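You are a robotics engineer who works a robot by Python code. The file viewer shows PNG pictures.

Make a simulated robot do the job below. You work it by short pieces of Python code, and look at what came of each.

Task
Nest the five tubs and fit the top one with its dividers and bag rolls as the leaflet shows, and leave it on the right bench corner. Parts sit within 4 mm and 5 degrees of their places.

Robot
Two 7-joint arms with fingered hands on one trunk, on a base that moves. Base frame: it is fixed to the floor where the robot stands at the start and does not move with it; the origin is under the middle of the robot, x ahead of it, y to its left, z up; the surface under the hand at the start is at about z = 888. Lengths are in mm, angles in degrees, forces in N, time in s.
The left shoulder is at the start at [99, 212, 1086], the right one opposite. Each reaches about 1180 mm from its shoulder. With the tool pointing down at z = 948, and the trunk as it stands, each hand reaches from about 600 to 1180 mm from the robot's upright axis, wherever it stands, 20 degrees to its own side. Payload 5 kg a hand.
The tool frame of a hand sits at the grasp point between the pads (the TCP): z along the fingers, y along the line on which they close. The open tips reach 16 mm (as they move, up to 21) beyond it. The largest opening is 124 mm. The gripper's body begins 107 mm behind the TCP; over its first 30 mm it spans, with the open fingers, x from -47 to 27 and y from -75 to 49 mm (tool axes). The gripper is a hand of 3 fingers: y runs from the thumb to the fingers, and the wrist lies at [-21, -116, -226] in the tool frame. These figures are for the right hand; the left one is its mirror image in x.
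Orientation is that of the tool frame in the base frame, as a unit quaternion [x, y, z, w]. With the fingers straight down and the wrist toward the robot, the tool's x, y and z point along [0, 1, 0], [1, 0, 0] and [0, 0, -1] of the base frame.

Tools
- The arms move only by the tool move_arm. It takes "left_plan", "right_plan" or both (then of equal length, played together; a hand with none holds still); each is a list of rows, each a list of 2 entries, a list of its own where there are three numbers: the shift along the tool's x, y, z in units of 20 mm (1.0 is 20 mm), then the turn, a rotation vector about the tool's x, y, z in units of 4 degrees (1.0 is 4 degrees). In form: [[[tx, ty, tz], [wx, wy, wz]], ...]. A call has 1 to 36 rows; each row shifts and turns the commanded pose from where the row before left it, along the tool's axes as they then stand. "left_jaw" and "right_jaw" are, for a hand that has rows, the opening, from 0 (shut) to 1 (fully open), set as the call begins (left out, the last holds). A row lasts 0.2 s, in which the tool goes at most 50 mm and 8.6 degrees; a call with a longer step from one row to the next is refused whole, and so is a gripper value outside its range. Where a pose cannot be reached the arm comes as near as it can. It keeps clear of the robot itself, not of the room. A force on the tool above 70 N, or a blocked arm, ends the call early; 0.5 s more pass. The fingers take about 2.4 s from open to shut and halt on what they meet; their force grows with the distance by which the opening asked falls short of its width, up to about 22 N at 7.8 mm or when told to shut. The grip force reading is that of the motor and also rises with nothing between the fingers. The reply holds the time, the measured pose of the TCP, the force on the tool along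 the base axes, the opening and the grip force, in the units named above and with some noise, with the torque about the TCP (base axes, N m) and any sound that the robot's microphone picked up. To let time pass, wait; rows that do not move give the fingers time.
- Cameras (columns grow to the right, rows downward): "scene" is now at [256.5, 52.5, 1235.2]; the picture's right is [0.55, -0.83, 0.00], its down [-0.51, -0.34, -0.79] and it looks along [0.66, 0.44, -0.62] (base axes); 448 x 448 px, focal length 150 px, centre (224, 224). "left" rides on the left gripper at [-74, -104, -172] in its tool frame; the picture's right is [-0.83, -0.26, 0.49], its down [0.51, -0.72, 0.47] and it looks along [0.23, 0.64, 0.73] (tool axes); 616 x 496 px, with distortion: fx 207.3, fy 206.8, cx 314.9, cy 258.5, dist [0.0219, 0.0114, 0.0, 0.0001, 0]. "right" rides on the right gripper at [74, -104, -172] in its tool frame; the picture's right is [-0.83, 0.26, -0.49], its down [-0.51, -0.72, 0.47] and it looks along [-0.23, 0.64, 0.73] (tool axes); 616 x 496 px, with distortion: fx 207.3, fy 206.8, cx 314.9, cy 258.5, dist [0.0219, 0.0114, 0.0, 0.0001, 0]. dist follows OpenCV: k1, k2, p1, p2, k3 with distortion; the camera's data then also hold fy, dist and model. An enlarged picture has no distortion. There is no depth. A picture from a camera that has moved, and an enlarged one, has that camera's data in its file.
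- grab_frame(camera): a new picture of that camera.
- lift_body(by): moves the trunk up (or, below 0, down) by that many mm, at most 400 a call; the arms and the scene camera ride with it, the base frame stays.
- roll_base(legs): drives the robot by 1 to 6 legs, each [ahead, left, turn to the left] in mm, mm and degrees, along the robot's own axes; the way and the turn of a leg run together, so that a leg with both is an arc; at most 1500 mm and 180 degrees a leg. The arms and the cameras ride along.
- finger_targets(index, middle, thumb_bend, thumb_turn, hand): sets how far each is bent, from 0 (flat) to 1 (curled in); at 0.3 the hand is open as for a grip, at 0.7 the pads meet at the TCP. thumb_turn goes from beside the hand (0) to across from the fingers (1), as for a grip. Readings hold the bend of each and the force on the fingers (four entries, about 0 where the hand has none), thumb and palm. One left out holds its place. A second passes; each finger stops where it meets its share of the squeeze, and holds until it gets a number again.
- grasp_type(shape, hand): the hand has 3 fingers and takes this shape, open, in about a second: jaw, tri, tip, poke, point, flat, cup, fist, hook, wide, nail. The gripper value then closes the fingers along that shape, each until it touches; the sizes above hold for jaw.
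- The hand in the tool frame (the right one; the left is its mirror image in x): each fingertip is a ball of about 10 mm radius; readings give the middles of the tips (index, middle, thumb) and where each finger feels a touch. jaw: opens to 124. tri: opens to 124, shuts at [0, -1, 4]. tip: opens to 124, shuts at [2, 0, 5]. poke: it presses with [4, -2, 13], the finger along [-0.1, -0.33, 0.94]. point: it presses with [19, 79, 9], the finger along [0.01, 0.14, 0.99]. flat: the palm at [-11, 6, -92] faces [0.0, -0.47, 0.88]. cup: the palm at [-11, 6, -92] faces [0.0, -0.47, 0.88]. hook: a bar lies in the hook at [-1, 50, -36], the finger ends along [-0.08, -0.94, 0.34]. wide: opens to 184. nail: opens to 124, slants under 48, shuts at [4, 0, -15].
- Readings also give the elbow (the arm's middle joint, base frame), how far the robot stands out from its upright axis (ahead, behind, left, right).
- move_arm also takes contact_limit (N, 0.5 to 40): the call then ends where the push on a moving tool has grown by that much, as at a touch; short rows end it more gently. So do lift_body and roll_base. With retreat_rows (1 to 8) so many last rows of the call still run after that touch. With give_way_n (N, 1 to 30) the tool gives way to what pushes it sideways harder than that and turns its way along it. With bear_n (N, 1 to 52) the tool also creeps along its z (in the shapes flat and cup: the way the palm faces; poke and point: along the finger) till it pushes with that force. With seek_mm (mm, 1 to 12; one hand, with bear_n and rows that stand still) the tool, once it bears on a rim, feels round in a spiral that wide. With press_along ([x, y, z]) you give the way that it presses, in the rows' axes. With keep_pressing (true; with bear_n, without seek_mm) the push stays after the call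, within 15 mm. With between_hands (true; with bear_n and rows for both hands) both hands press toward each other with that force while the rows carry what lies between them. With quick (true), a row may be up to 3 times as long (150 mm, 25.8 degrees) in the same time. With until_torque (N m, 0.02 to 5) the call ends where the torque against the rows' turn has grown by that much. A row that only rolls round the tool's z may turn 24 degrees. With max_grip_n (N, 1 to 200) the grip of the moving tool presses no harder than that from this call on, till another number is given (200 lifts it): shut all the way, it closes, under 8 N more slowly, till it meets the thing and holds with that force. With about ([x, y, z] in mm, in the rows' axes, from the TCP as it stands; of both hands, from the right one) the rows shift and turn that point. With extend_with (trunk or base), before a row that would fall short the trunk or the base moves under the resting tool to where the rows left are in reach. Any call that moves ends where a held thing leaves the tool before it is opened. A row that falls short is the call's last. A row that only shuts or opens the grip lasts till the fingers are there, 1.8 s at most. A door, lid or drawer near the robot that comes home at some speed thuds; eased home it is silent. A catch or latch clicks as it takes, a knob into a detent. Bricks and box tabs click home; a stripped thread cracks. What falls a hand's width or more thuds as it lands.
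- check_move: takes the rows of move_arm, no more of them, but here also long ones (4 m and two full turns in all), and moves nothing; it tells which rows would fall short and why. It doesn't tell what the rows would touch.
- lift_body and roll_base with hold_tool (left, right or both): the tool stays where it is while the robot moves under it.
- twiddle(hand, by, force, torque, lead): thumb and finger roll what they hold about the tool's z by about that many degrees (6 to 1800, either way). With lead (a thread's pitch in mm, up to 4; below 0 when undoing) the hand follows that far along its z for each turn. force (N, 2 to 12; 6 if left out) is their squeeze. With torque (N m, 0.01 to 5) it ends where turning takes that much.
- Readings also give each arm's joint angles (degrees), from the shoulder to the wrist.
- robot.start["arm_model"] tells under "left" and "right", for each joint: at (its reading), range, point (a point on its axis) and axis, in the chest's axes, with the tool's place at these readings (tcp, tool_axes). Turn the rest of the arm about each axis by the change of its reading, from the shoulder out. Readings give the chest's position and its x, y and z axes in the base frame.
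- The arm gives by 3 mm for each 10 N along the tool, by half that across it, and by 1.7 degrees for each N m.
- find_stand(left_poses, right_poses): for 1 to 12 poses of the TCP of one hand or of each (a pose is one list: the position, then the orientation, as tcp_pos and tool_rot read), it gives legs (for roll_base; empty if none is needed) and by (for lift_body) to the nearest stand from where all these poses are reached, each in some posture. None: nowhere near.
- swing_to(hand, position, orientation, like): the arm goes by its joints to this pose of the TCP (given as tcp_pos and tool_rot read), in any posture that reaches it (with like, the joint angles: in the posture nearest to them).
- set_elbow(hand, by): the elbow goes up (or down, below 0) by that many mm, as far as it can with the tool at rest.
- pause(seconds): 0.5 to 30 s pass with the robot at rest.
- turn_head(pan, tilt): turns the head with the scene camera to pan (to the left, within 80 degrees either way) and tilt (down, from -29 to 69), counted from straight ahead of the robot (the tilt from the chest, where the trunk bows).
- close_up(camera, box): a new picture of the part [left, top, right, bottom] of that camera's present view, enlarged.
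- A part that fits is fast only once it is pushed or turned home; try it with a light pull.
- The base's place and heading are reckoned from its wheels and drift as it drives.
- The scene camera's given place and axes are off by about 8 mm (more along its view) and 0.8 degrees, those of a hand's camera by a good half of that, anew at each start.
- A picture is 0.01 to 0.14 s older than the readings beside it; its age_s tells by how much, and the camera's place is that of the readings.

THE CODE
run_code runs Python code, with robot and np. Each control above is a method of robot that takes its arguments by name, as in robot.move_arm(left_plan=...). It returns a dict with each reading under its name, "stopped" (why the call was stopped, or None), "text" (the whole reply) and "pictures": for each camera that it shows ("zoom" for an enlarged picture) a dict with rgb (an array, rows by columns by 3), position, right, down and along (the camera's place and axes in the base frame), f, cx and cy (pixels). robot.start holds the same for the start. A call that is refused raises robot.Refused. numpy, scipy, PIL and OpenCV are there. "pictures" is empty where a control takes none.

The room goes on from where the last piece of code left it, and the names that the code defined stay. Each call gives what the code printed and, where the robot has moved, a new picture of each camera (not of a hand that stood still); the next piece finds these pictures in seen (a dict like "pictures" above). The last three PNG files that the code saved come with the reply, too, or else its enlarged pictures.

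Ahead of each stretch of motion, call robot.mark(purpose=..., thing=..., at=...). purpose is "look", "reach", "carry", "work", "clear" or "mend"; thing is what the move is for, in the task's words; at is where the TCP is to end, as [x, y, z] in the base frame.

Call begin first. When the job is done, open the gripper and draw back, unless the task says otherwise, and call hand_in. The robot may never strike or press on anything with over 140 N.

Request:
begin()

```text
The code runs in /workdir/runs/start0.
clock: 0.0
left_tcp_pos: [498.9, 621.4, 1194.9]
left_tool_rot: [0.707, 0.707, 0.0, 0.001]
left_wrist_force: [0.1, 0.1, 0.8]
left_moment: [0.0, 0.02, 0.03]
left_grip_width: 123.5
left_grip_force: 0.1
left_shape: jaw
left_bend: [0.3, 0.3, 0.3, 0.97]
left_finger forces: [0.0, 0.1, 0.0, 0.0, 0.2, 0.0]
left_fingertips: [[-9.4, 71.2, 4.1], [16.1, 71.8, 5.4], [0.4, -72.6, 2.2]]
left_joint angles: [36.3, 84.3, 52.8, 105.4, 89.7, -106.4, 11.3]
left_elbow: [120.5, 689.7, 1067.6]
right_tcp_pos: [650.1, 33.2, 1184.8]
right_tool_rot: [0.707, 0.707, 0.0, 0.0]
right_wrist_force: [-0.3, 0.3, -0.2]
right_moment: [-0.01, -0.03, -0.03]
right_grip_width: 123.7
right_grip_force: 0.1
right_shape: jaw
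right_bend: [0.3, 0.3, 0.3, 0.97]
right_finger forces: [0.1, 0.1, 0.0, 0.0, 0.0, 0.0]
right_fingertips: [[9.0, 70.4, 3.6], [-16.2, 72.0, 4.6], [0.0, -71.7, 2.2]]
right_joint angles: [137.2, 23.4, -59.5, 110.2, 72.5, -115.2, 76.4]
right_elbow: [536.7, -375.2, 1191.4]
trunk travel left (down, up): [-275.0, 288.0]
robot x, y, heading: [1.0, 0.0, -0.2]
stands out: [745.0, 297.0, 768.0, 460.0]
chest position: [82.3, 0.5, 1098.3]
chest axes: [[0.8074, 0.0, -0.59], [0.0, 1.0, 0.0], [0.59, 0.0, 0.8074]]
head pan, tilt: [33.7, 38.0]
at 0 s; pictures: scene, right, left
```

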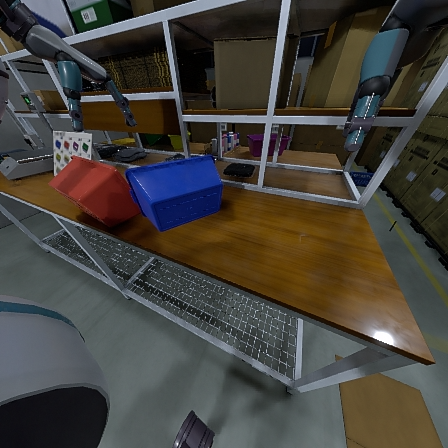

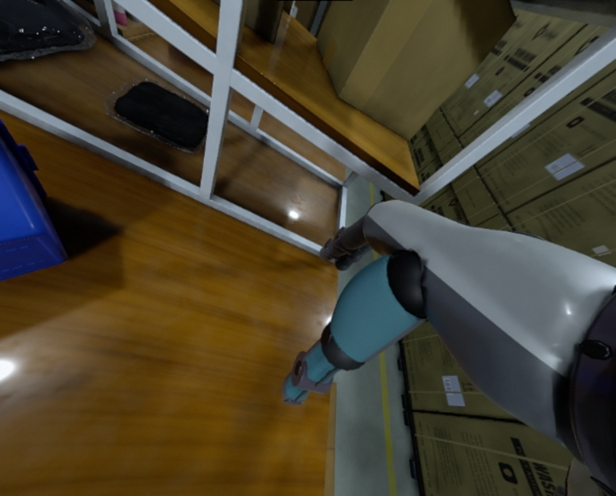

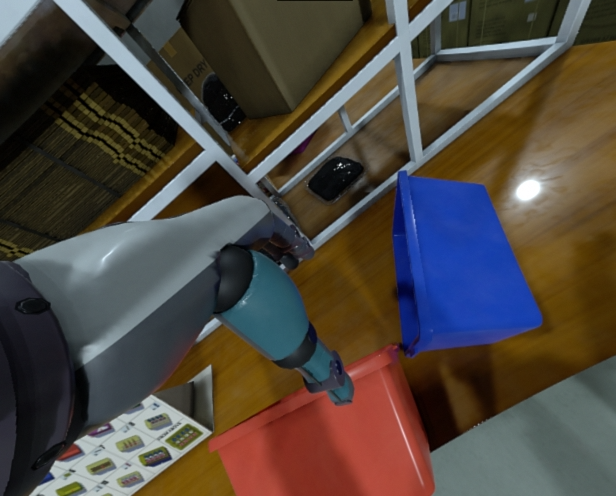

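```python
print(robot.start.keys())
print(robot.start['arm_model'])
for k,v in robot.start['pictures'].items():
    print(k,{a:b for a,b in v.items() if a!='rgb'})
r=robot.close_up(camera='scene',box=[0,110,150,260])
print(r['text'])
r=robot.close_up(camera='scene',box=[45,120,105,180])
r=robot.close_up(camera='left',box=[60,360,230,496])
```

```text
dict_keys(['stopped', 'text', 'clock', 'left_tcp_pos', 'left_tool_rot', 'left_wrist_force', 'left_moment', 'left_grip_width', 'left_grip_force', 'left_shape', 'left_bend', 'left_finger forces', 'left_fingertips', 'left_joint angles', 'left_elbow', 'right_tcp_pos', 'right_tool_rot', 'right_wrist_force', 'right_moment', 'right_grip_width', 'right_grip_force', 'right_shape', 'right_bend', 'right_finger forces', 'right_fingertips', 'right_joint angles', 'right_elbow', 'trunk travel left (down, up)', 'robot x, y, heading', 'stands out', 'chest position', 'chest axes', 'head pan, tilt', 'pictures', 'arm_model'])
{'left': {'at': [36.27, 84.28, 52.76, 105.37, 89.69, -106.38, 11.25], 'range': [[-66.0, 170.0], [-23.0, 147.0], [-147.0, 147.0], [2.0, 144.0], [-164.0, 164.0], [-115.0, 115.0], [-172.0, 172.0]], 'point': [[20.0, 127.9, 0.0], [20.0, 211.7, 0.0], [28.5, 354.5, -11.5], [48.9, 690.6, -2.7], [51.5, 699.3, 142.9], [52.4, 643.1, 437.8], [105.0, 643.1, 421.9]], 'axis': [[0.0, -1.0, 0.0], [0.8062, 0.0, 0.5916], [-0.059, -0.995, 0.0804], [0.9981, -0.0603, -0.0143], [-0.0028, 0.1872, -0.9823], [-0.0565, -0.9808, -0.1868], [-0.9571, 0.0, 0.2897]], 'slides': [False, False, False, False, False, False, False], 'tcp': [278.9, 621.8, 324.1], 'tool_axes': [[0.0, 1.0, 0.0], [0.8074, 0.0, 0.59], [0.59, 0.0, -0.8074]]}, 'right': {'at': [137.2, 23.45, -59.55, 110.17, 72.54, -115.17, 76.36], 'range': [[-66.0, 170.0], [-23.0, 147.0], [-147.0, 147.0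], [2.0, 144.0], [-164.0, 164.0], [-115.0, 115.0], [-172.0, 172.0]], 'point': [[20.0, -128.0, 0.0], [20.0, -211.7, 0.0], [109.4, -268.8, 96.6], [313.2, -373.7, 343.4], [283.7, -253.0, 419.8], [180.0, 11.1, 518.1], [232.7, 11.1, 502.2]], 'axis': [[0.0, -1.0, 0.0], [0.7338, 0.0, -0.6794], [0.6233, -0.3979, 0.6732], [-0.7696, -0.465, 0.4377], [-0.3452, 0.8796, 0.3274], [0.2815, -0.2358, 0.9301], [0.9571, 0.0, -0.2897]], 'slides': [False, False, False, False, False, False, False], 'tcp': [406.6, 32.4, 404.4], 'tool_axes': [[0.0, 1.0, 0.0001], [0.8074, 0.0, 0.5901], [0.5901, 0.0, -0.8074]]}}
scene {'position': array([ 256.5,   52.5, 1235.2]), 'right': array([ 0.5549, -0.8319,  0.    ]), 'down': array([-0.512 , -0.3416, -0.7882]), 'along': array([ 0.6557,  0.4374, -0.6155]), 'f': 150.1, 'cx': 224.0, 'cy': 224.0, 'age_s': 0.053}
right {'position': array([ 544.2,  107.2, 1357.4]), 'right': array([ 0.2615, -0.8303,  0.4922]), 'down': array([-0.7213, -0.507 , -0.4719]), 'along': array([ 0.6414, -0.2316, -0.7314]), 'f': 207.3, 'cx': 314.9, 'cy': 258.5, 'fy': 206.8, 'dist': array([0.0219, 0.0114, 0.    , 0.0001, 0.    ]), 'model': 'radial', 'age_s': 0.031}
left {'position': array([ 394.1,  547.7, 1368. ]), 'right': array([-0.2612, -0.8305, -0.4919]), 'down': array([-0.721 ,  0.5067, -0.4728]), 'along': array([ 0.6418,  0.2311, -0.7312]), 'f': 207.3, 'cx': 314.9, 'cy': 258.5, 'fy': 206.8, 'dist': array([0.0219, 0.0114, 0.    , 0.0001, 0.    ]), 'model': 'radial', 'age_s': 0.033}
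2.99 times; it has an f, cx and cy of its own
at 0 s; pictures: 002_zoom.png, 003_zoom.png, 004_zoom.png
```

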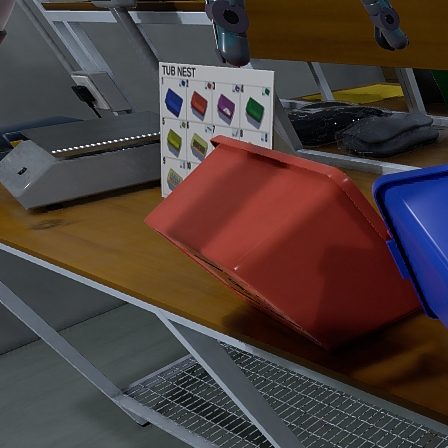

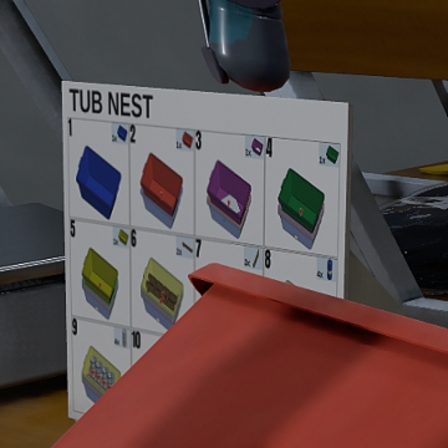

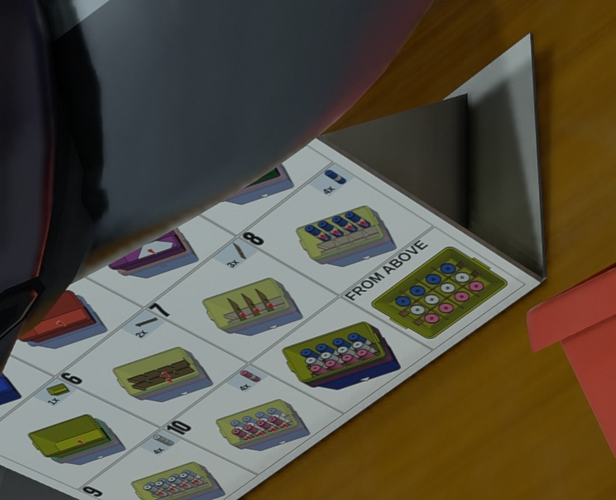

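```python
r=robot.close_up(camera='scene',box=[90,110,210,230])
r=robot.close_up(camera='scene',box=[190,100,310,220])
r=robot.close_up(camera='left',box=[150,415,220,475])
```

```text
at 0 s; pictures: 005_zoom.png, 006_zoom.png, 007_zoom.png
```

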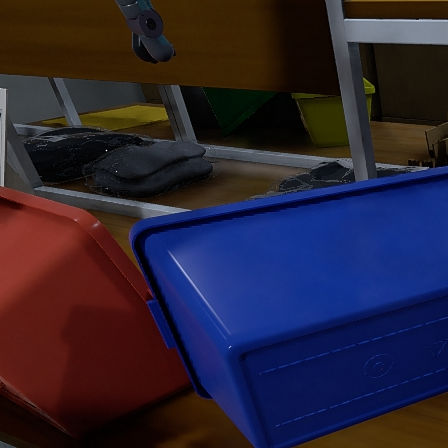

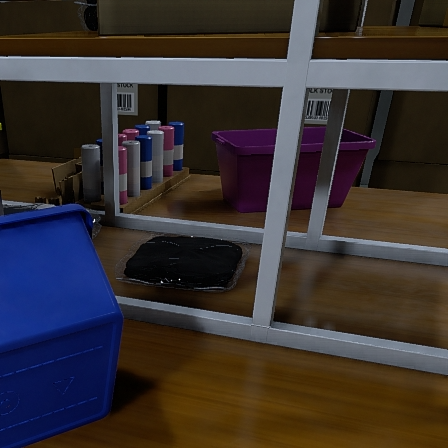

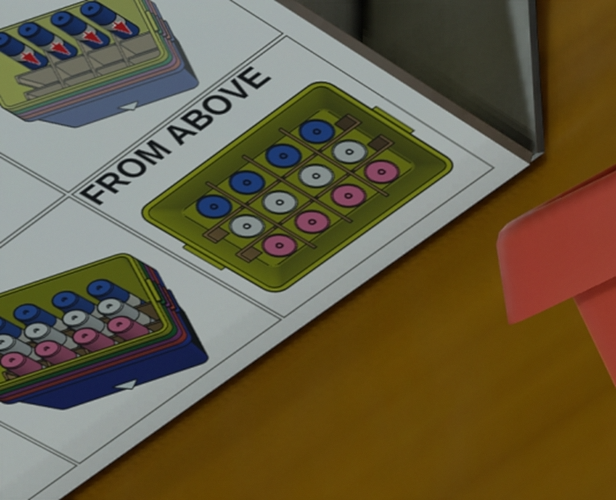

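```python
import cv2, pickle, os
from PIL import Image
from scipy.spatial.transform import Rotation as Rot
np.set_printoptions(precision=1,suppress=True,linewidth=160)
def ray(p,u,v):
    f=p['f']; fy=p.get('fy',f)
    if 'dist' in p and p['dist'] is not None:
        K=np.array([[f,0,p['cx']],[0,fy,p['cy']],[0,0,1.]])
        x,y=cv2.undistortPointsIter(np.array([[[u,v]]],float),K,np.array(p['dist'],float),None,None,(3,50,1e-9))[0,0]
    else:
        x=(u-p['cx'])/f; y=(v-p['cy'])/fy
    d=np.array(p['along'])+x*np.array(p['right'])+y*np.array(p['down'])
    return np.array(p['position'],float),d/np.linalg.norm(d)
def onz(p,u,v,z):
    o,d=ray(p,u,v); return o+d*(z-o[2])/d[2]
def proj(p,X):
    X=np.atleast_2d(X)-np.array(p['position'])
    z=X@np.array(p['along']); x=X@np.array(p['right'])/z; y=X@np.array(p['down'])/z
    f=p['f']; fy=p.get('fy',f)
    if 'dist' in p and p['dist'] is not None:
        k1,k2,p1,p2,k3=p['dist']; r2=x*x+y*y; s=1+k1*r2+k2*r2**2+k3*r2**3
        x,y=x*s+2*p1*x*y+p2*(r2+2*x*x), y*s+p1*(r2+2*y*y)+2*p2*x*y
    return np.stack([p['cx']+f*x,p['cy']+fy*y],1)
def tri(*obs):
    A=np.zeros((3,3));b=np.zeros(3)
    rs=[ray(*o) for o in obs]
    for o,d in rs:
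        M=np.eye(3)-np.outer(d,d);A+=M;b+=M@o
    X=np.linalg.solve(A,b)
    return X,[round(float(np.linalg.norm(np.cross(X-o,d))),1) for o,d in rs]
def save(img,name,s=1):
    if isinstance(img,dict): img=img['rgb']
    im=Image.fromarray(np.ascontiguousarray(img).astype(np.uint8))
    if s!=1: im=im.resize((int(im.width*s),int(im.height*s)),Image.LANCZOS)
    im.save(name)
def hires(cam,box=None,n=3):
    # mosaic of close-ups -> one sharp picture (undistorted)
    p=robot.grab_frame(camera=cam)['pictures'][cam]
    H,W=p['rgb'].shape[:2]
    if box is None: box=[0,0,W,H]
    l,t,r_,b=box
    tiles=[]
    for i in range(n):
        for j in range(n):
            bx=[l+(r_-l)*j/n,t+(b-t)*i/n,l+(r_-l)*(j+1)/n,t+(b-t)*(i+1)/n]
            tiles.append(robot.close_up(camera=cam,box=[int(round(x)) for x in bx])['pictures']['zoom'])
    return p,tiles
P={}
P['s0']=robot.start['pictures']['scene'];P['l0']=robot.start['pictures']['left'];P['r0']=robot.start['pictures']['right']
z=robot.close_up(camera='scene',box=[0,0,149,149])['pictures']['zoom']
print({a:b for a,b in z.items() if a!='rgb'})
z=robot.close_up(camera='left',box=[0,0,205,165])['pictures']['zoom']
print({a:b for a,b in z.items() if a!='rgb'})
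```

```text
{'position': array([ 256.5,   52.5, 1235.2]), 'right': array([ 0.6, -0.8,  0. ]), 'down': array([-0.5, -0.3, -0.8]), 'along': array([ 0.7,  0.4, -0.6]), 'f': 451.4, 'cx': 673.5, 'cy': 673.5, 'age_s': 0.053}
{'position': array([ 394.1,  547.7, 1368. ]), 'right': array([-0.3, -0.8, -0.5]), 'down': array([-0.7,  0.5, -0.5]), 'along': array([ 0.6,  0.2, -0.7]), 'f': 658.3, 'cx': 928.0, 'cy': 772.1, 'age_s': 0.033}
at 0 s; pictures: 008_zoom.png, 009_zoom.png
```

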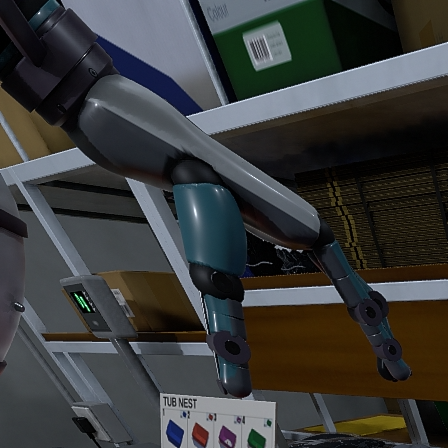

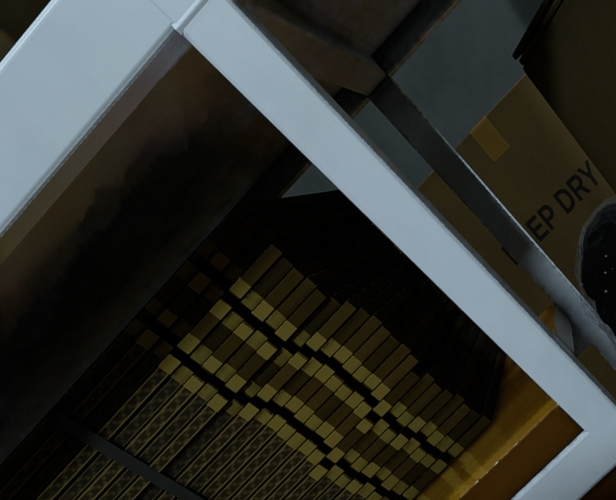

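```python
def hires(cam,box=None,n=3):
    p=robot.grab_frame(camera=cam)['pictures'][cam]
    H,W=p['rgb'].shape[:2]
    if box is None: box=[0,0,W,H]
    l,t,r_,b=box
    tiles=[]
    for i in range(n):
        for j in range(n):
            bx=[l+(r_-l)*j/n-1,t+(b-t)*i/n-1,l+(r_-l)*(j+1)/n+1,t+(b-t)*(i+1)/n+1]
            bx=[max(0,int(round(bx[0]))),max(0,int(round(bx[1]))),min(W,int(round(bx[2]))),min(H,int(round(bx[3])))]
            tiles.append(robot.close_up(camera=cam,box=bx)['pictures']['zoom'])
    f=float(np.median([z['f'] for z in tiles]))
    ex=[]
    for z in tiles:
        h,w=z['rgb'].shape[:2]
        ex.append([(-z['cx'])/z['f'],(-z['cy'])/z.get('fy',z['f']),(w-1-z['cx'])/z['f'],(h-1-z['cy'])/z.get('fy',z['f'])])
    ex=np.array(ex); x0,y0=ex[:,0].min(),ex[:,1].min(); x1,y1=ex[:,2].max(),ex[:,3].max()
    Wd,Hd=int((x1-x0)*f),int((y1-y0)*f)
    out=np.zeros((Hd,Wd,3),np.uint8); cx,cy=-x0*f,-y0*f
    for z in tiles:
        s=f/z['f']; sy=f/z.get('fy',z['f'])
        M=np.array([[s,0,cx-s*z['cx']],[0,sy,cy-sy*z['cy']]])
        im=cv2.warpAffine(z['rgb'],M,(Wd,Hd),flags=cv2.INTER_LINEAR,borderMode=cv2.BORDER_REPLICATE)
        m=cv2.warpAffine(np.ones(z['rgb'].shape[:2],np.uint8),M,(Wd,Hd),flags=cv2.INTER_NEAREST)
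        out[m>0]=im[m>0]
    z=tiles[0]
    return dict(rgb=out,position=z['position'],right=z['right'],down=z['down'],along=z['along'],f=f,cx=cx,cy=cy)
def gam(im,g=0.7):
    if isinstance(im,dict): im=im['rgb']
    return (255*(im/255.)**g).astype(np.uint8)
P['S0']=hires('scene',n=3)
save(gam(P['S0']),'a.png')
P['L0']=hires('left',n=3)
P['R0']=hires('right',n=3)
save(gam(P['L0']),'b.png',0.8)
save(gam(P['R0']),'c.png',0.8)
print([ (k,P[k]['rgb'].shape,P[k]['f']) for k in ['S0','L0','R0']])
```

```text
[('S0', (1319, 1319, 3), 442.5), ('L0', (1438, 1774, 3), 623.5), ('R0', (1438, 1774, 3), 623.5)]
at 0 s; pictures: a.png, b.png, c.png
```

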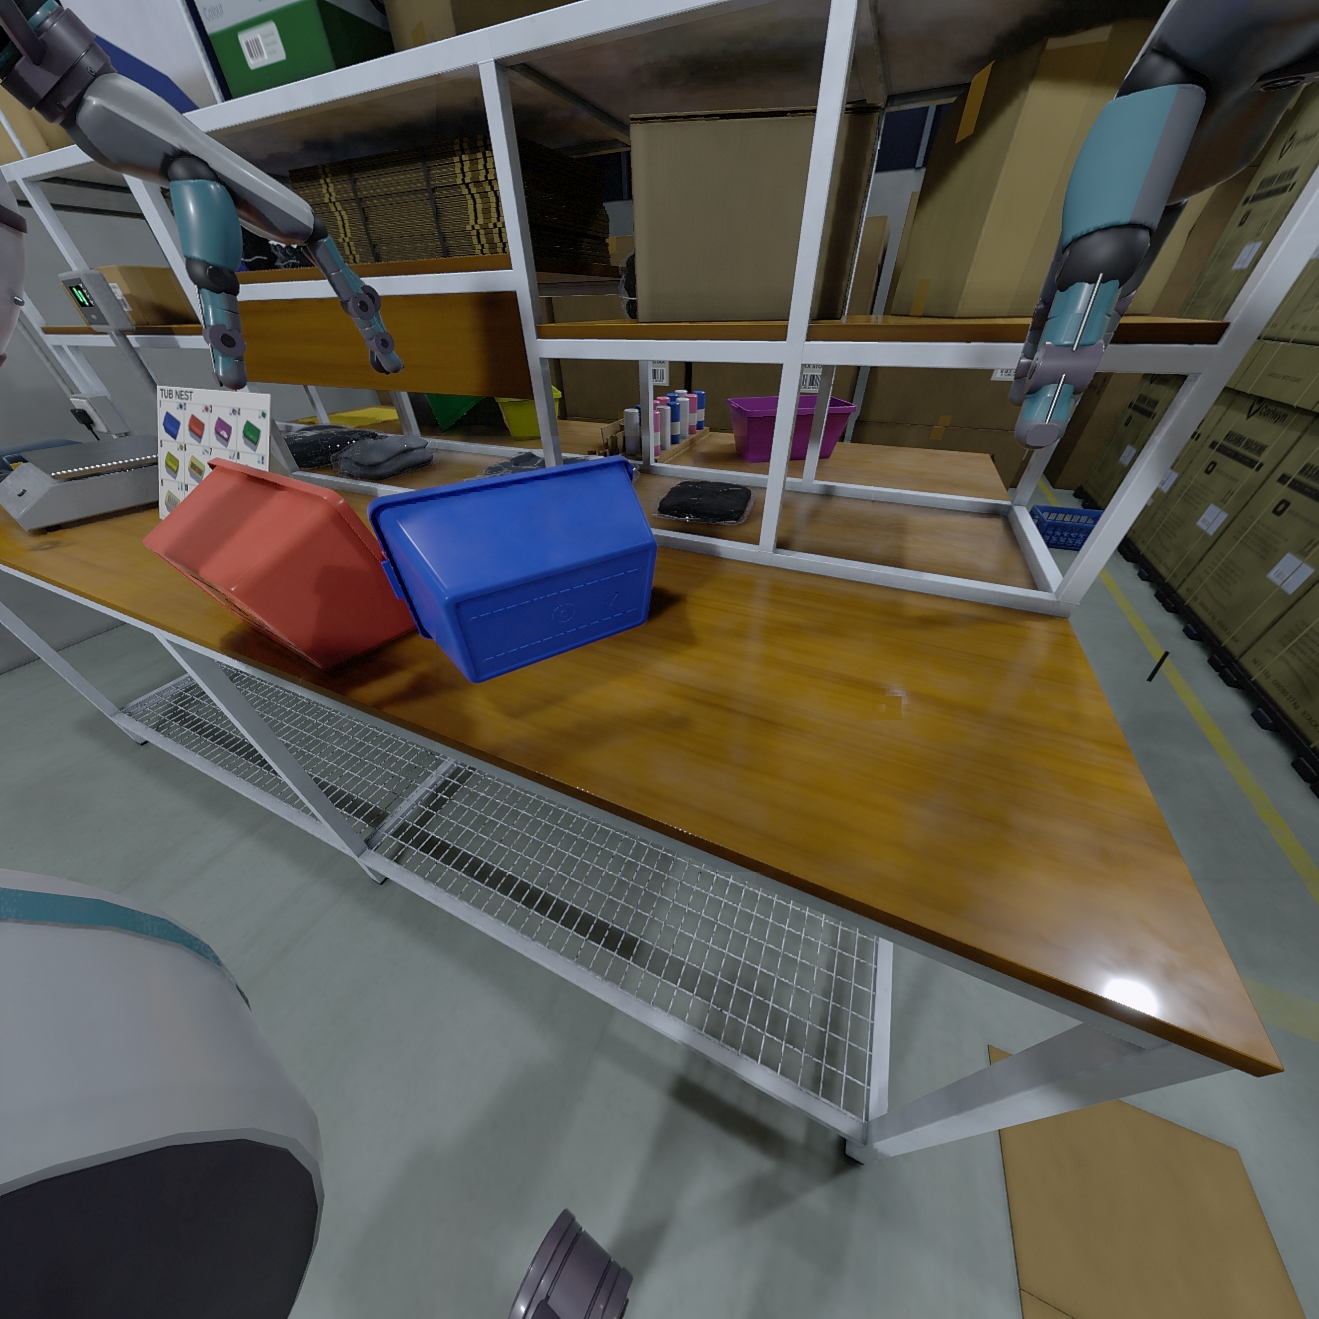

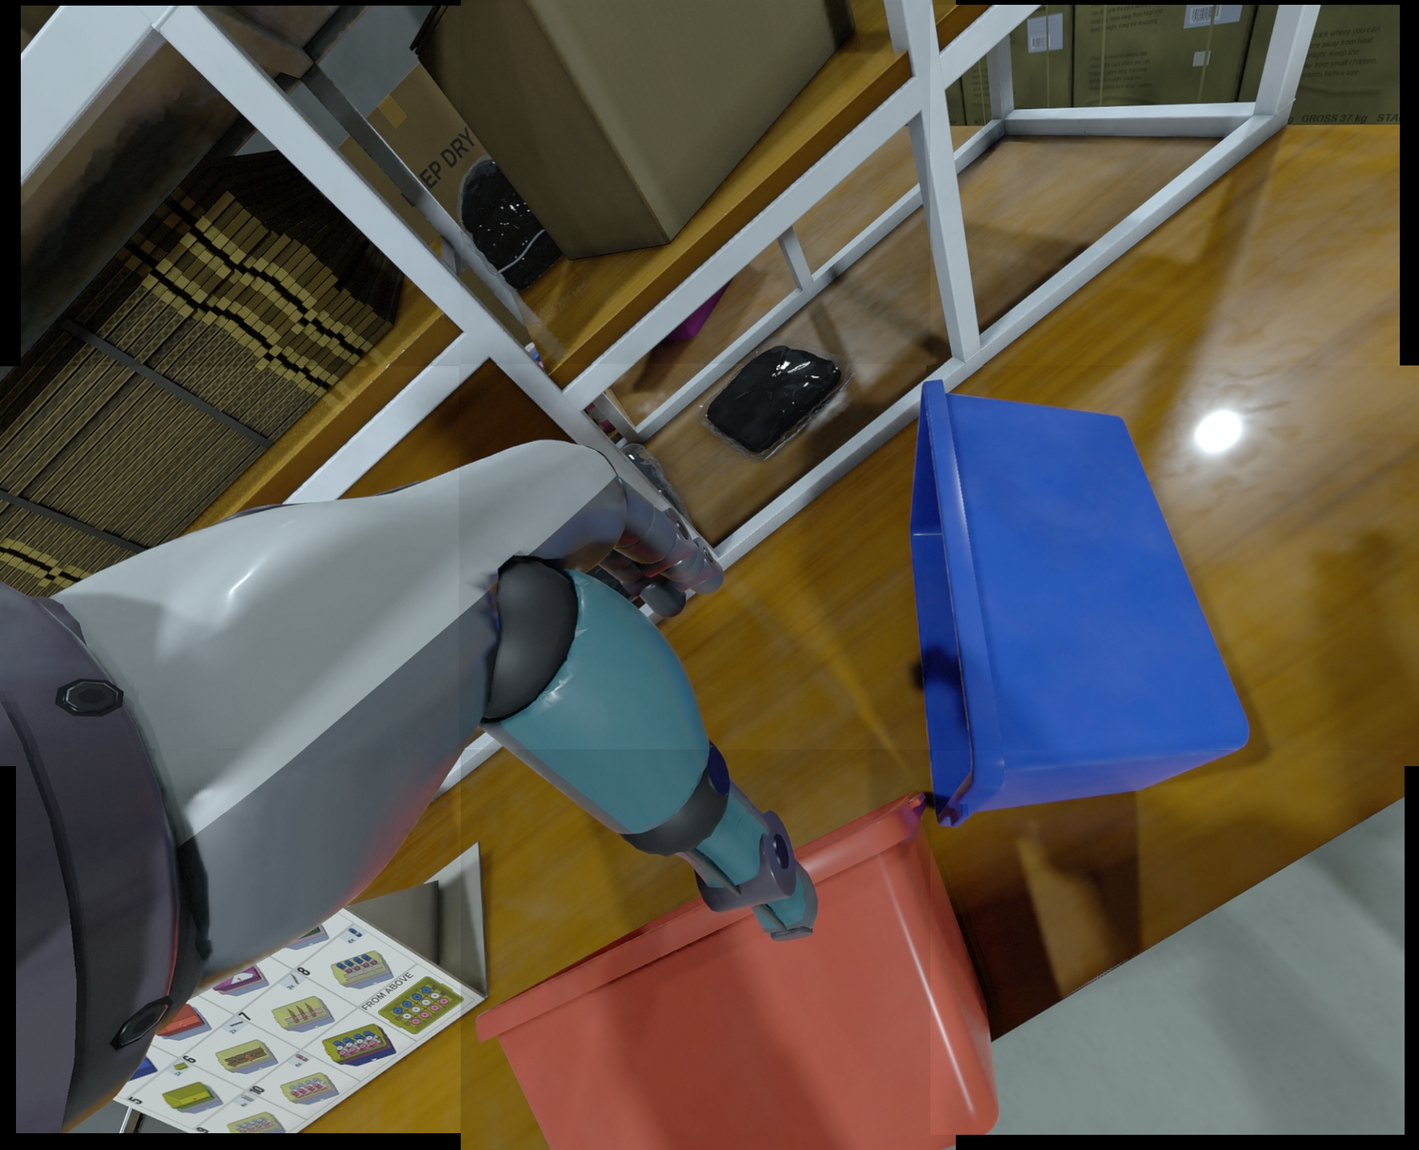

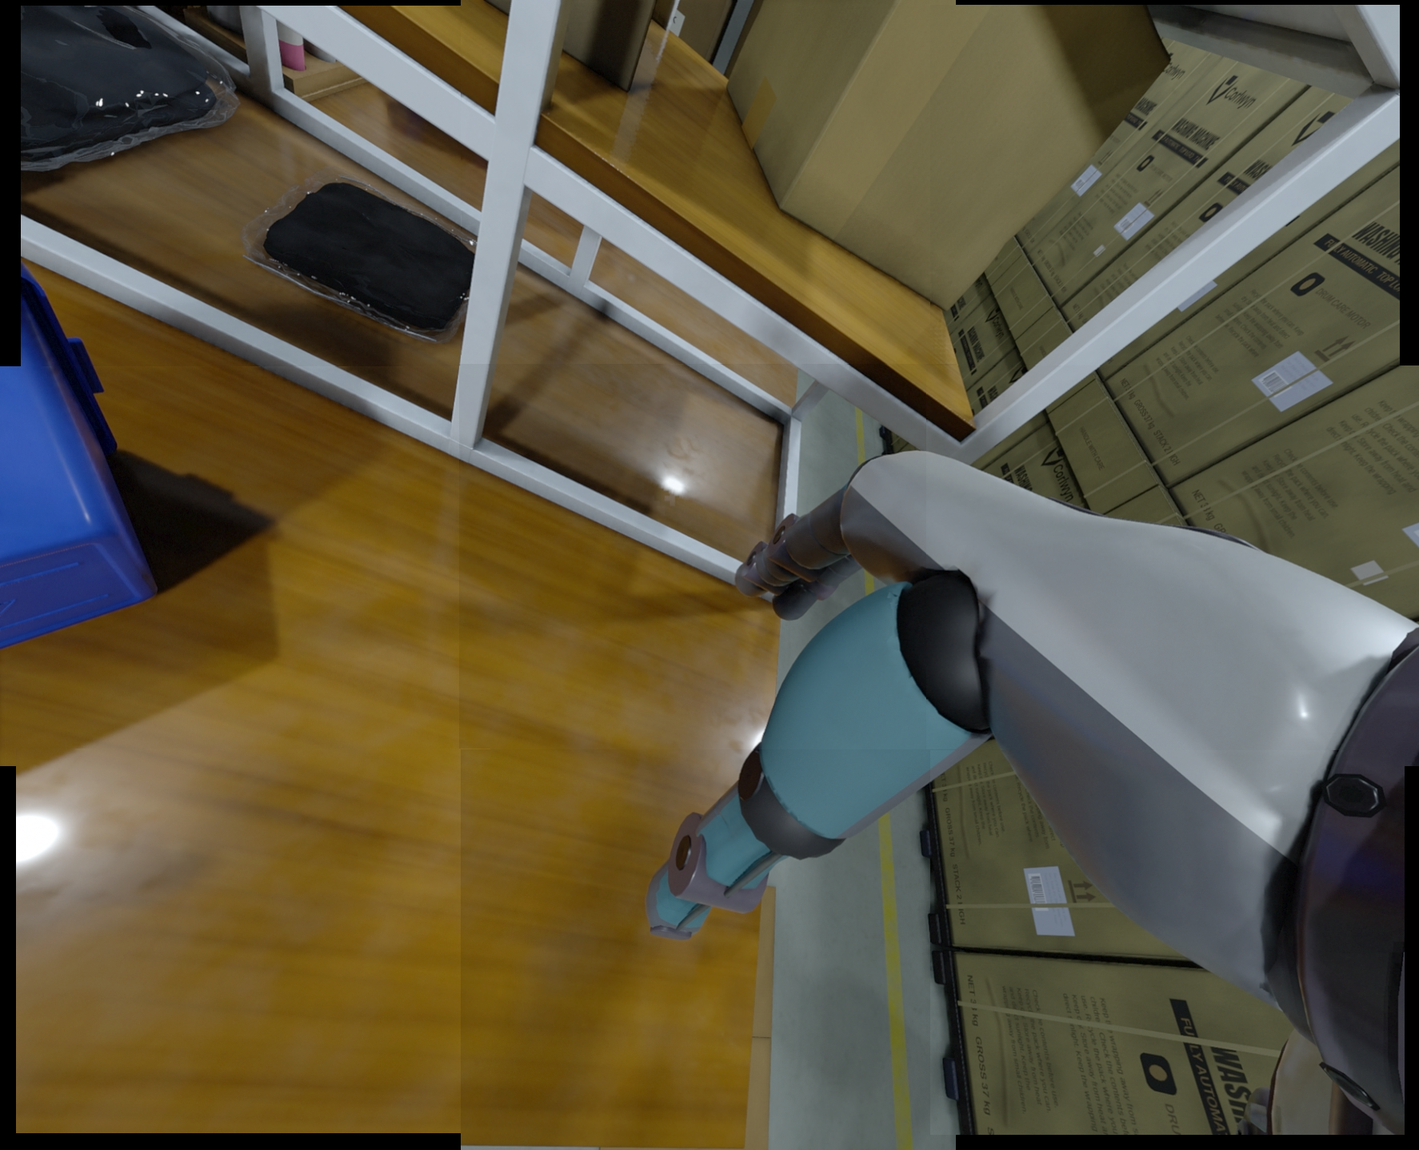

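```python
L=hires('left',box=[60,385,220,496],n=3)
save(gam(L,0.9),'a.png')
S=hires('scene',box=[45,125,105,185],n=1)
save(gam(S,0.9),'b.png',2)
print(L['rgb'].shape,L['f'])
S=P['S0']
for n,uv in dict(cornerNR=(1282,1066),backR=(1068,618),edgeL=(0,562),farR=(990,454),edge2=(440,745)).items():
    print(n,onz(S,*uv,888))
```

```text
(1322, 1766, 3) 2435.5
cornerNR [ 507.1 -218.6  888. ]
backR [1037.8 -138.1  888. ]
edgeL [ 210.3 1435.   888. ]
farR [2086.    19.7  888. ]
edge2 [384.  408.5 888. ]
at 0 s; pictures: a.png, b.png
```

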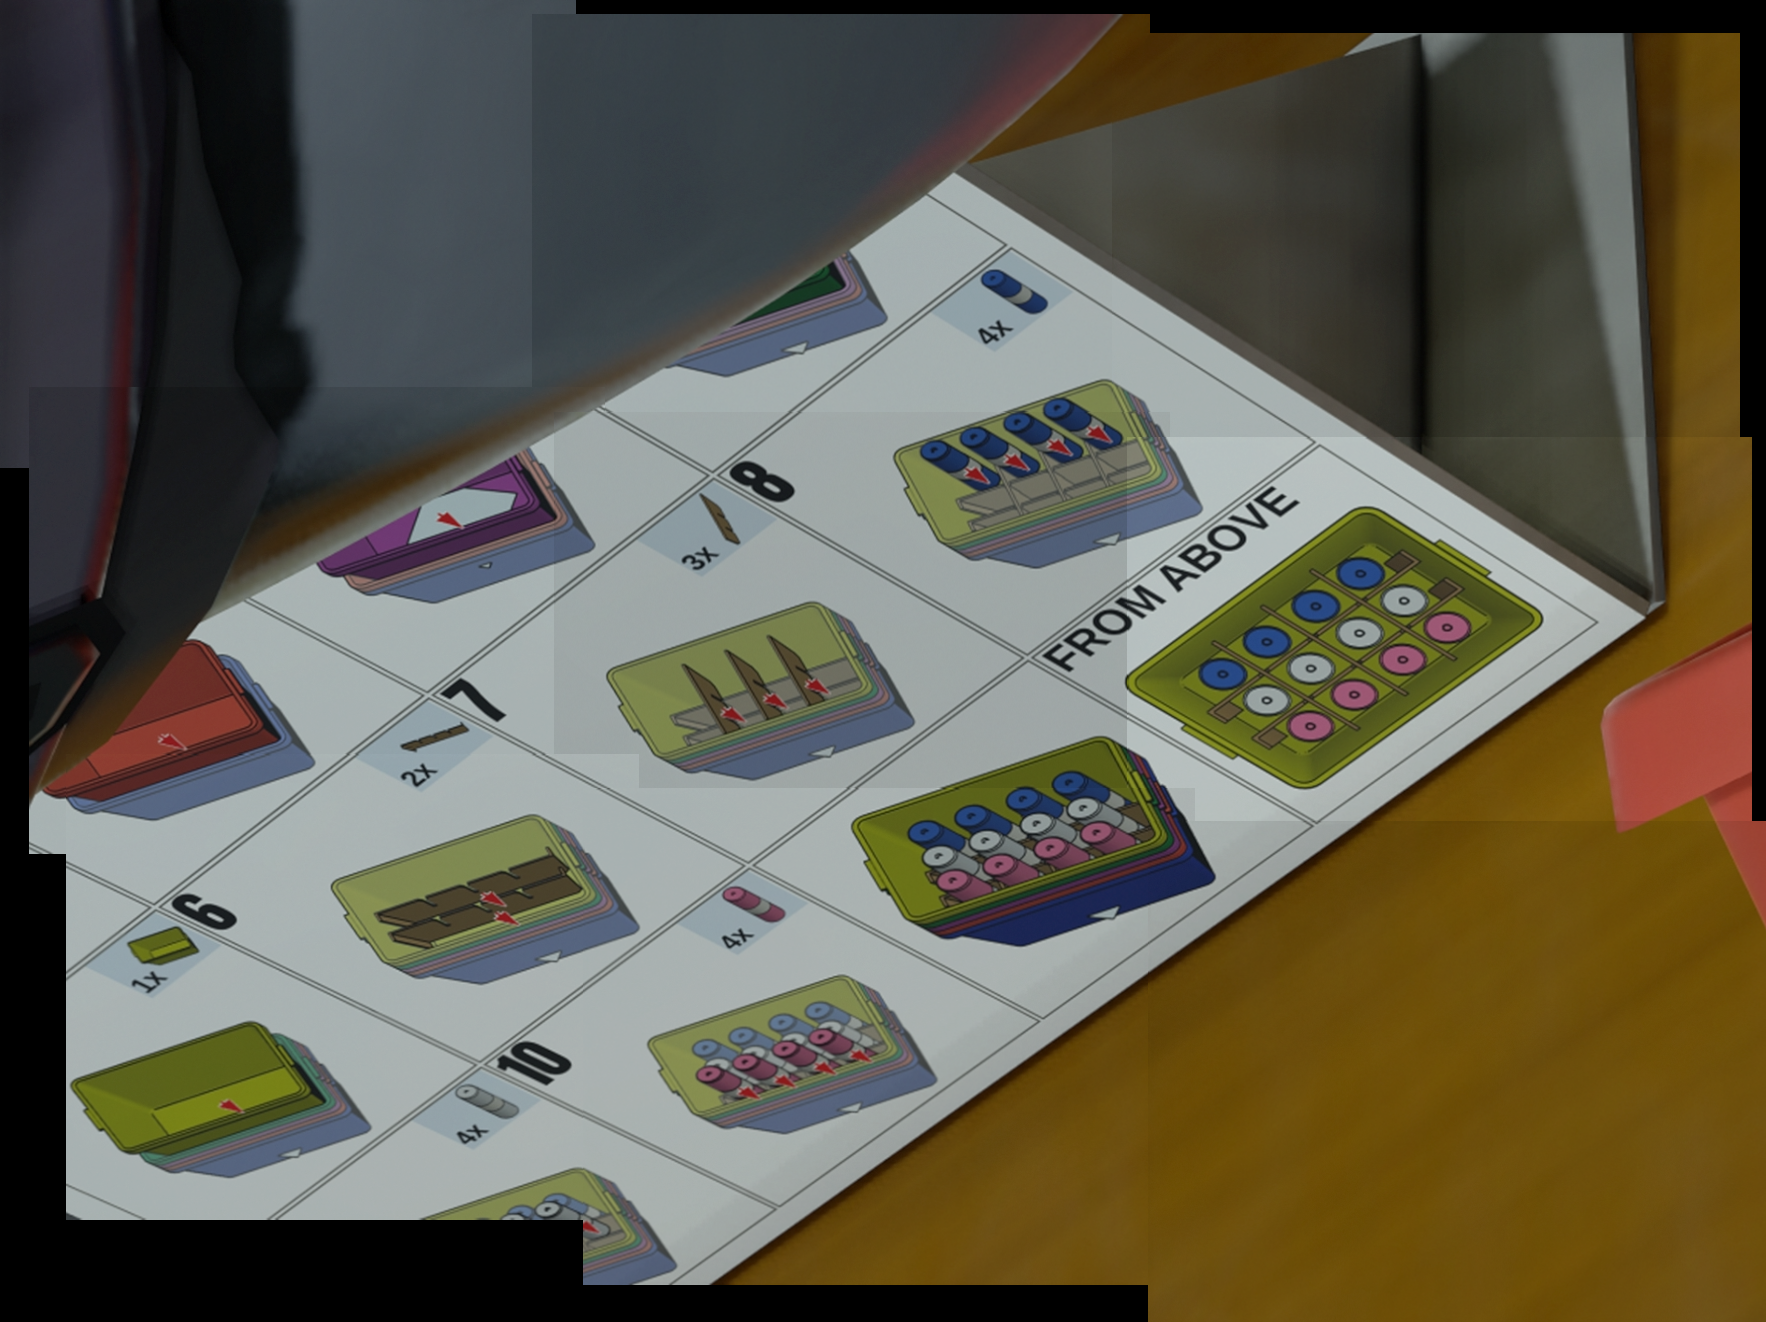

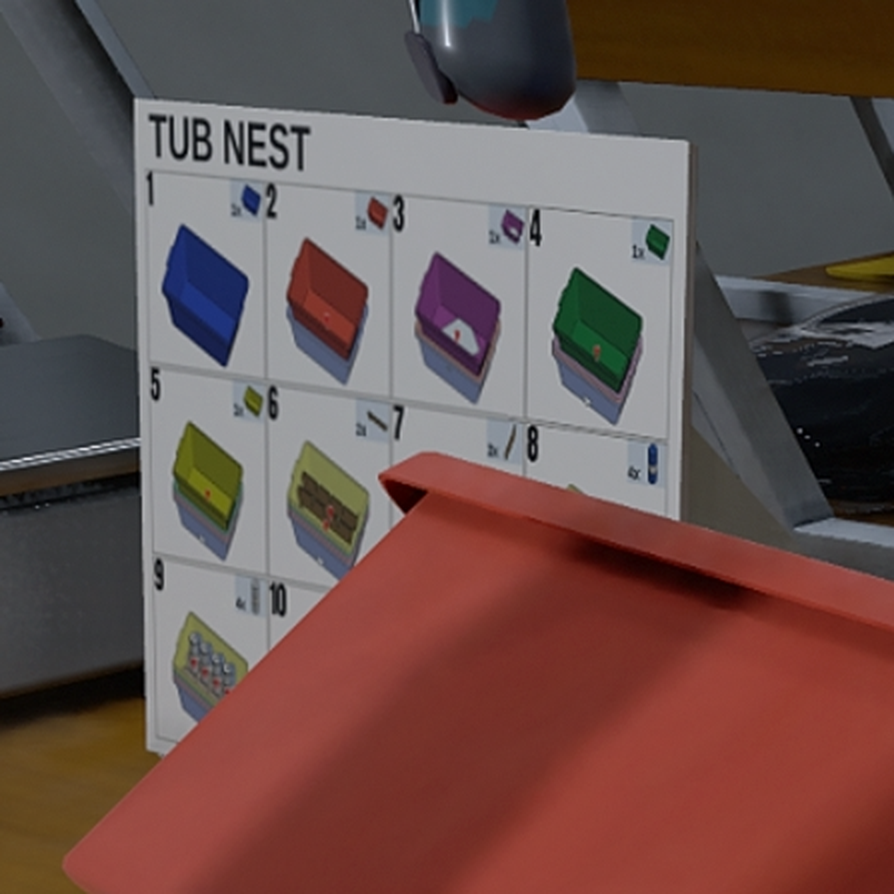

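```python
robot.mark(purpose='look',thing='aisle round the bench',at=[650,33,1185])
r=robot.turn_head(pan=-50,tilt=30)
P['S1']=hires('scene',n=3)
save(gam(P['S1']),'a.png')
```

```text
at 2 s; pictures: scene, a.png
```

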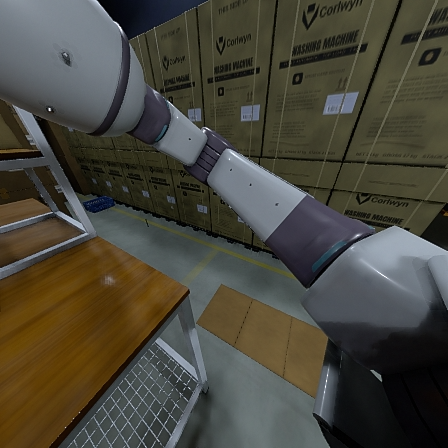

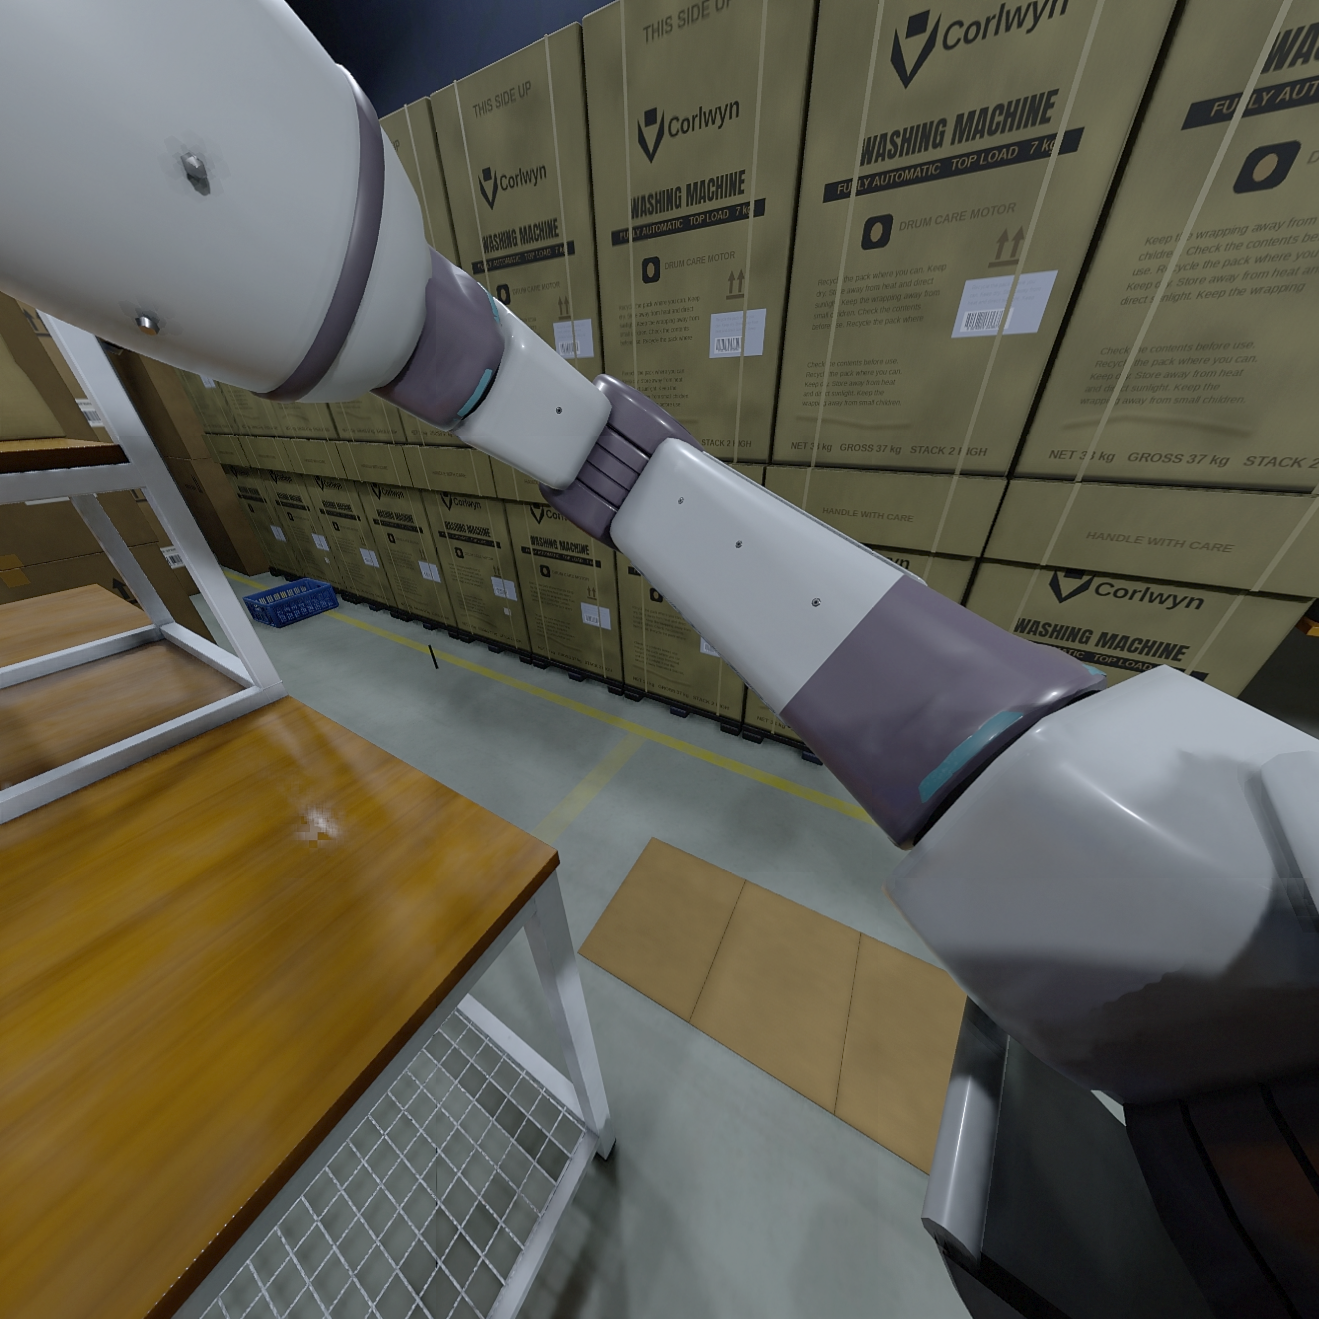

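```python
S=P['S1']
print({a:b for a,b in S.items() if a!='rgb'})
for n,uv in dict(card1=(653,838),card2=(580,953),card3=(930,1172),card4=(950,970),leg=(605,1160),box1=(815,763),box2=(632,699),box3=(465,641),box4=(350,603),crate1=(280,628),crate2=(338,605),crate3=(250,617),pen=(437,668),pen2=(430,647),brown=(248,575),brown2=(215,645)).items():
    print(n,onz(S,*uv,0))
for n,uv in dict(corner=(558,851),back=(290,696),far=(97,585),edge=(148,1315)).items():
    print(n,onz(S,*uv,888))
def topview(p,z,x0,x1,y0,y1,res):
    xs=np.arange(x1,x0,-res); ys=np.arange(y1,y0,-res)
    X,Y=np.meshgrid(xs,ys,indexing='ij')
    pts=np.stack([X.ravel(),Y.ravel(),np.full(X.size,z)],1)
    uv=proj(p,pts); dep=(pts-p['position'])@p['along']
    uv[dep<=1]=-10
    return cv2.remap(p['rgb'],uv[:,0].reshape(X.shape).astype(np.float32),uv[:,1].reshape(X.shape).astype(np.float32),cv2.INTER_LINEAR)
def grid(im,x1,y1,res,step):
    im=im.copy();H,W=im.shape[:2]
    for x in range(int(x1//step*step),int(x1-H*res),-step):
        v=int((x1-x)/res); cv2.line(im,(0,v),(W,v),(255,255,255),1); cv2.putText(im,'x%d'%x,(2,v-2),0,0.45,(0,255,0),1)
    for y in range(int(y1//step*step),int(y1-W*res),-step):
        u=int((y1-y)/res); cv2.line(im,(u,0),(u,H),(255,255,255),1); cv2.putText(im,'y%d'%y,(u+2,12),0,0.45,(0,255,0),1)
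    return im
save(grid(gam(topview(S,0,-1000,6000,-2500,1500,6)),6000,1500,6,500),'a.png')
save(grid(gam(topview(P['S0'],888,0,2500,-500,2200,2.5)),2500,2200,2.5,200),'b.png')
```

```text
{'position': array([ 241.7,  -76.2, 1248.6]), 'right': array([-0.8, -0.6,  0. ]), 'down': array([-0.3,  0.4, -0.9]), 'along': array([ 0.6, -0.7, -0.5]), 'f': 442.5, 'cx': np.float64(660.2), 'cy': np.float64(660.2)}
card1 [ 887.4 -809.5    0. ]
card2 [ 801.9 -416.6    0. ]
card3 [   5.7 -583.8    0. ]
card4 [  48.2 -995.5    0. ]
leg [ 484.8 -202.3    0. ]
box1 [  620.2 -1496.6     0. ]
box2 [ 1489.1 -1350.1     0. ]
box3 [ 2687.2 -1144.5     0. ]
box4 [3881.8 -918.9    0. ]
crate1 [3769.3 -473.4    0. ]
crate2 [3906.9 -849.6    0. ]
crate3 [4131.2 -392.     0. ]
pen [2506.9 -880.3    0. ]
pen2 [2774.6 -971.     0. ]
brown [5213.3 -594.9    0. ]
brown2 [3786.  -156.4    0. ]
corner [ 486.7 -220.3  888. ]
back [ 981.1 -136.1  888. ]
far [1857.2   14.4  888. ]
edge [437.4  55.1 888. ]
at 2 s; pictures: a.png, b.png
```

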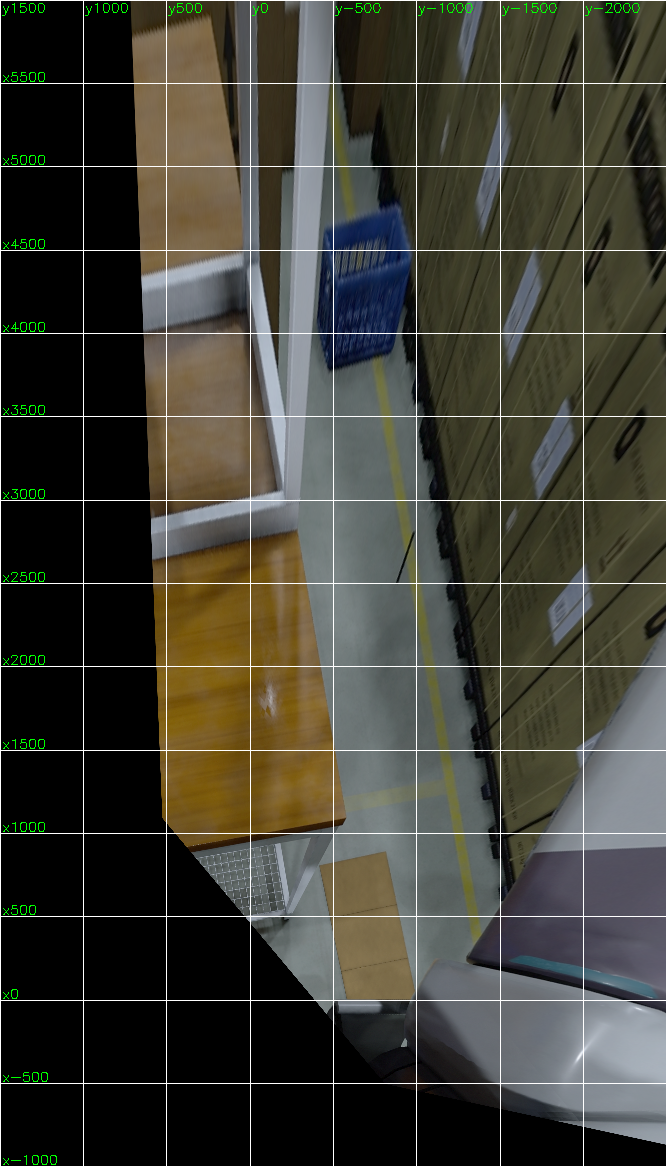

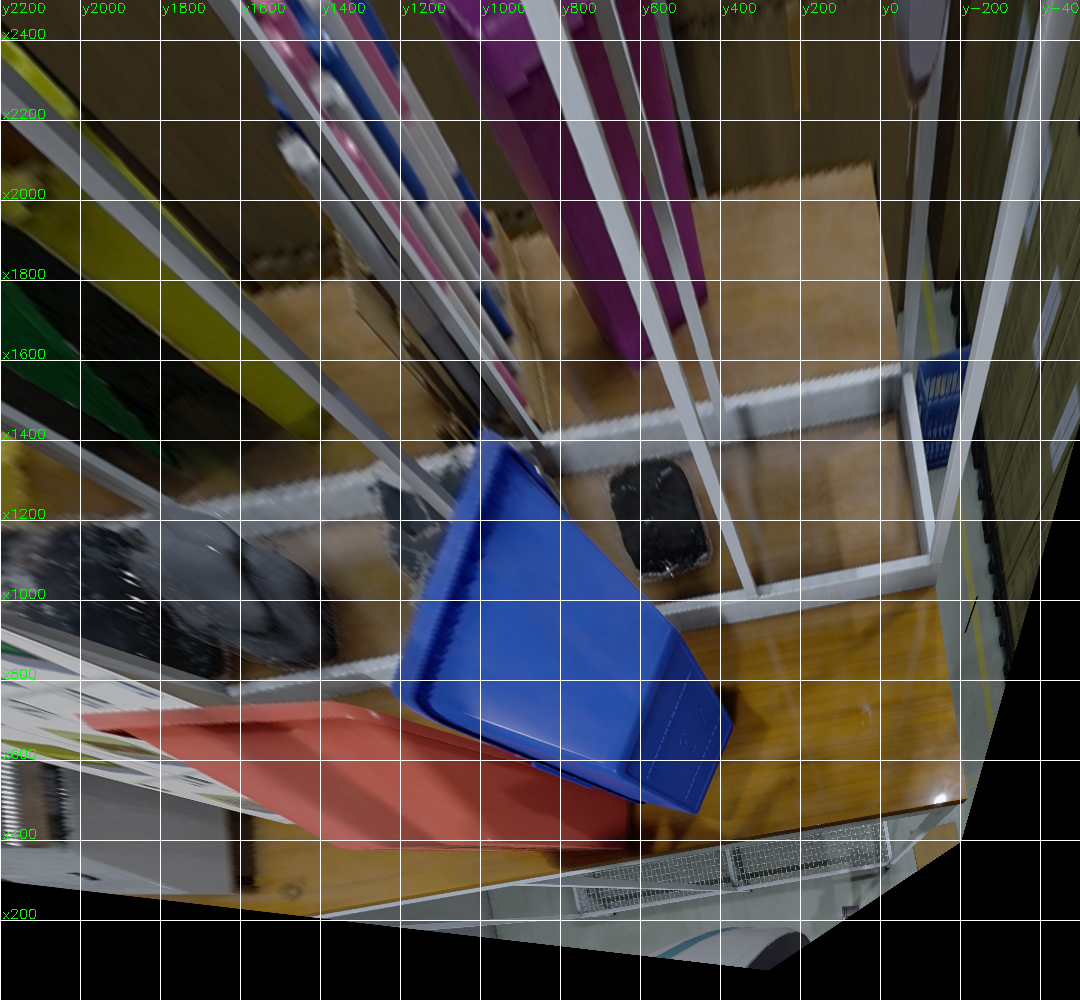

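```python
robot.mark(purpose='look',thing='floor at the right side',at=[650,33,1185])
r=robot.turn_head(pan=-80,tilt=62)
P['S2']=hires('scene',n=3)
save(gam(P['S2'],0.6),'a.png')
print({a:b for a,b in P['S2'].items() if a!='rgb'})
```

```text
{'position': array([ 189.9,  -68.2, 1200.4]), 'right': array([-1. , -0.2,  0. ]), 'down': array([-0.2,  0.9, -0.5]), 'along': array([ 0.1, -0.5, -0.9]), 'f': 442.5, 'cx': np.float64(660.2), 'cy': np.float64(660.2)}
at 3 s; pictures: scene, a.png
```

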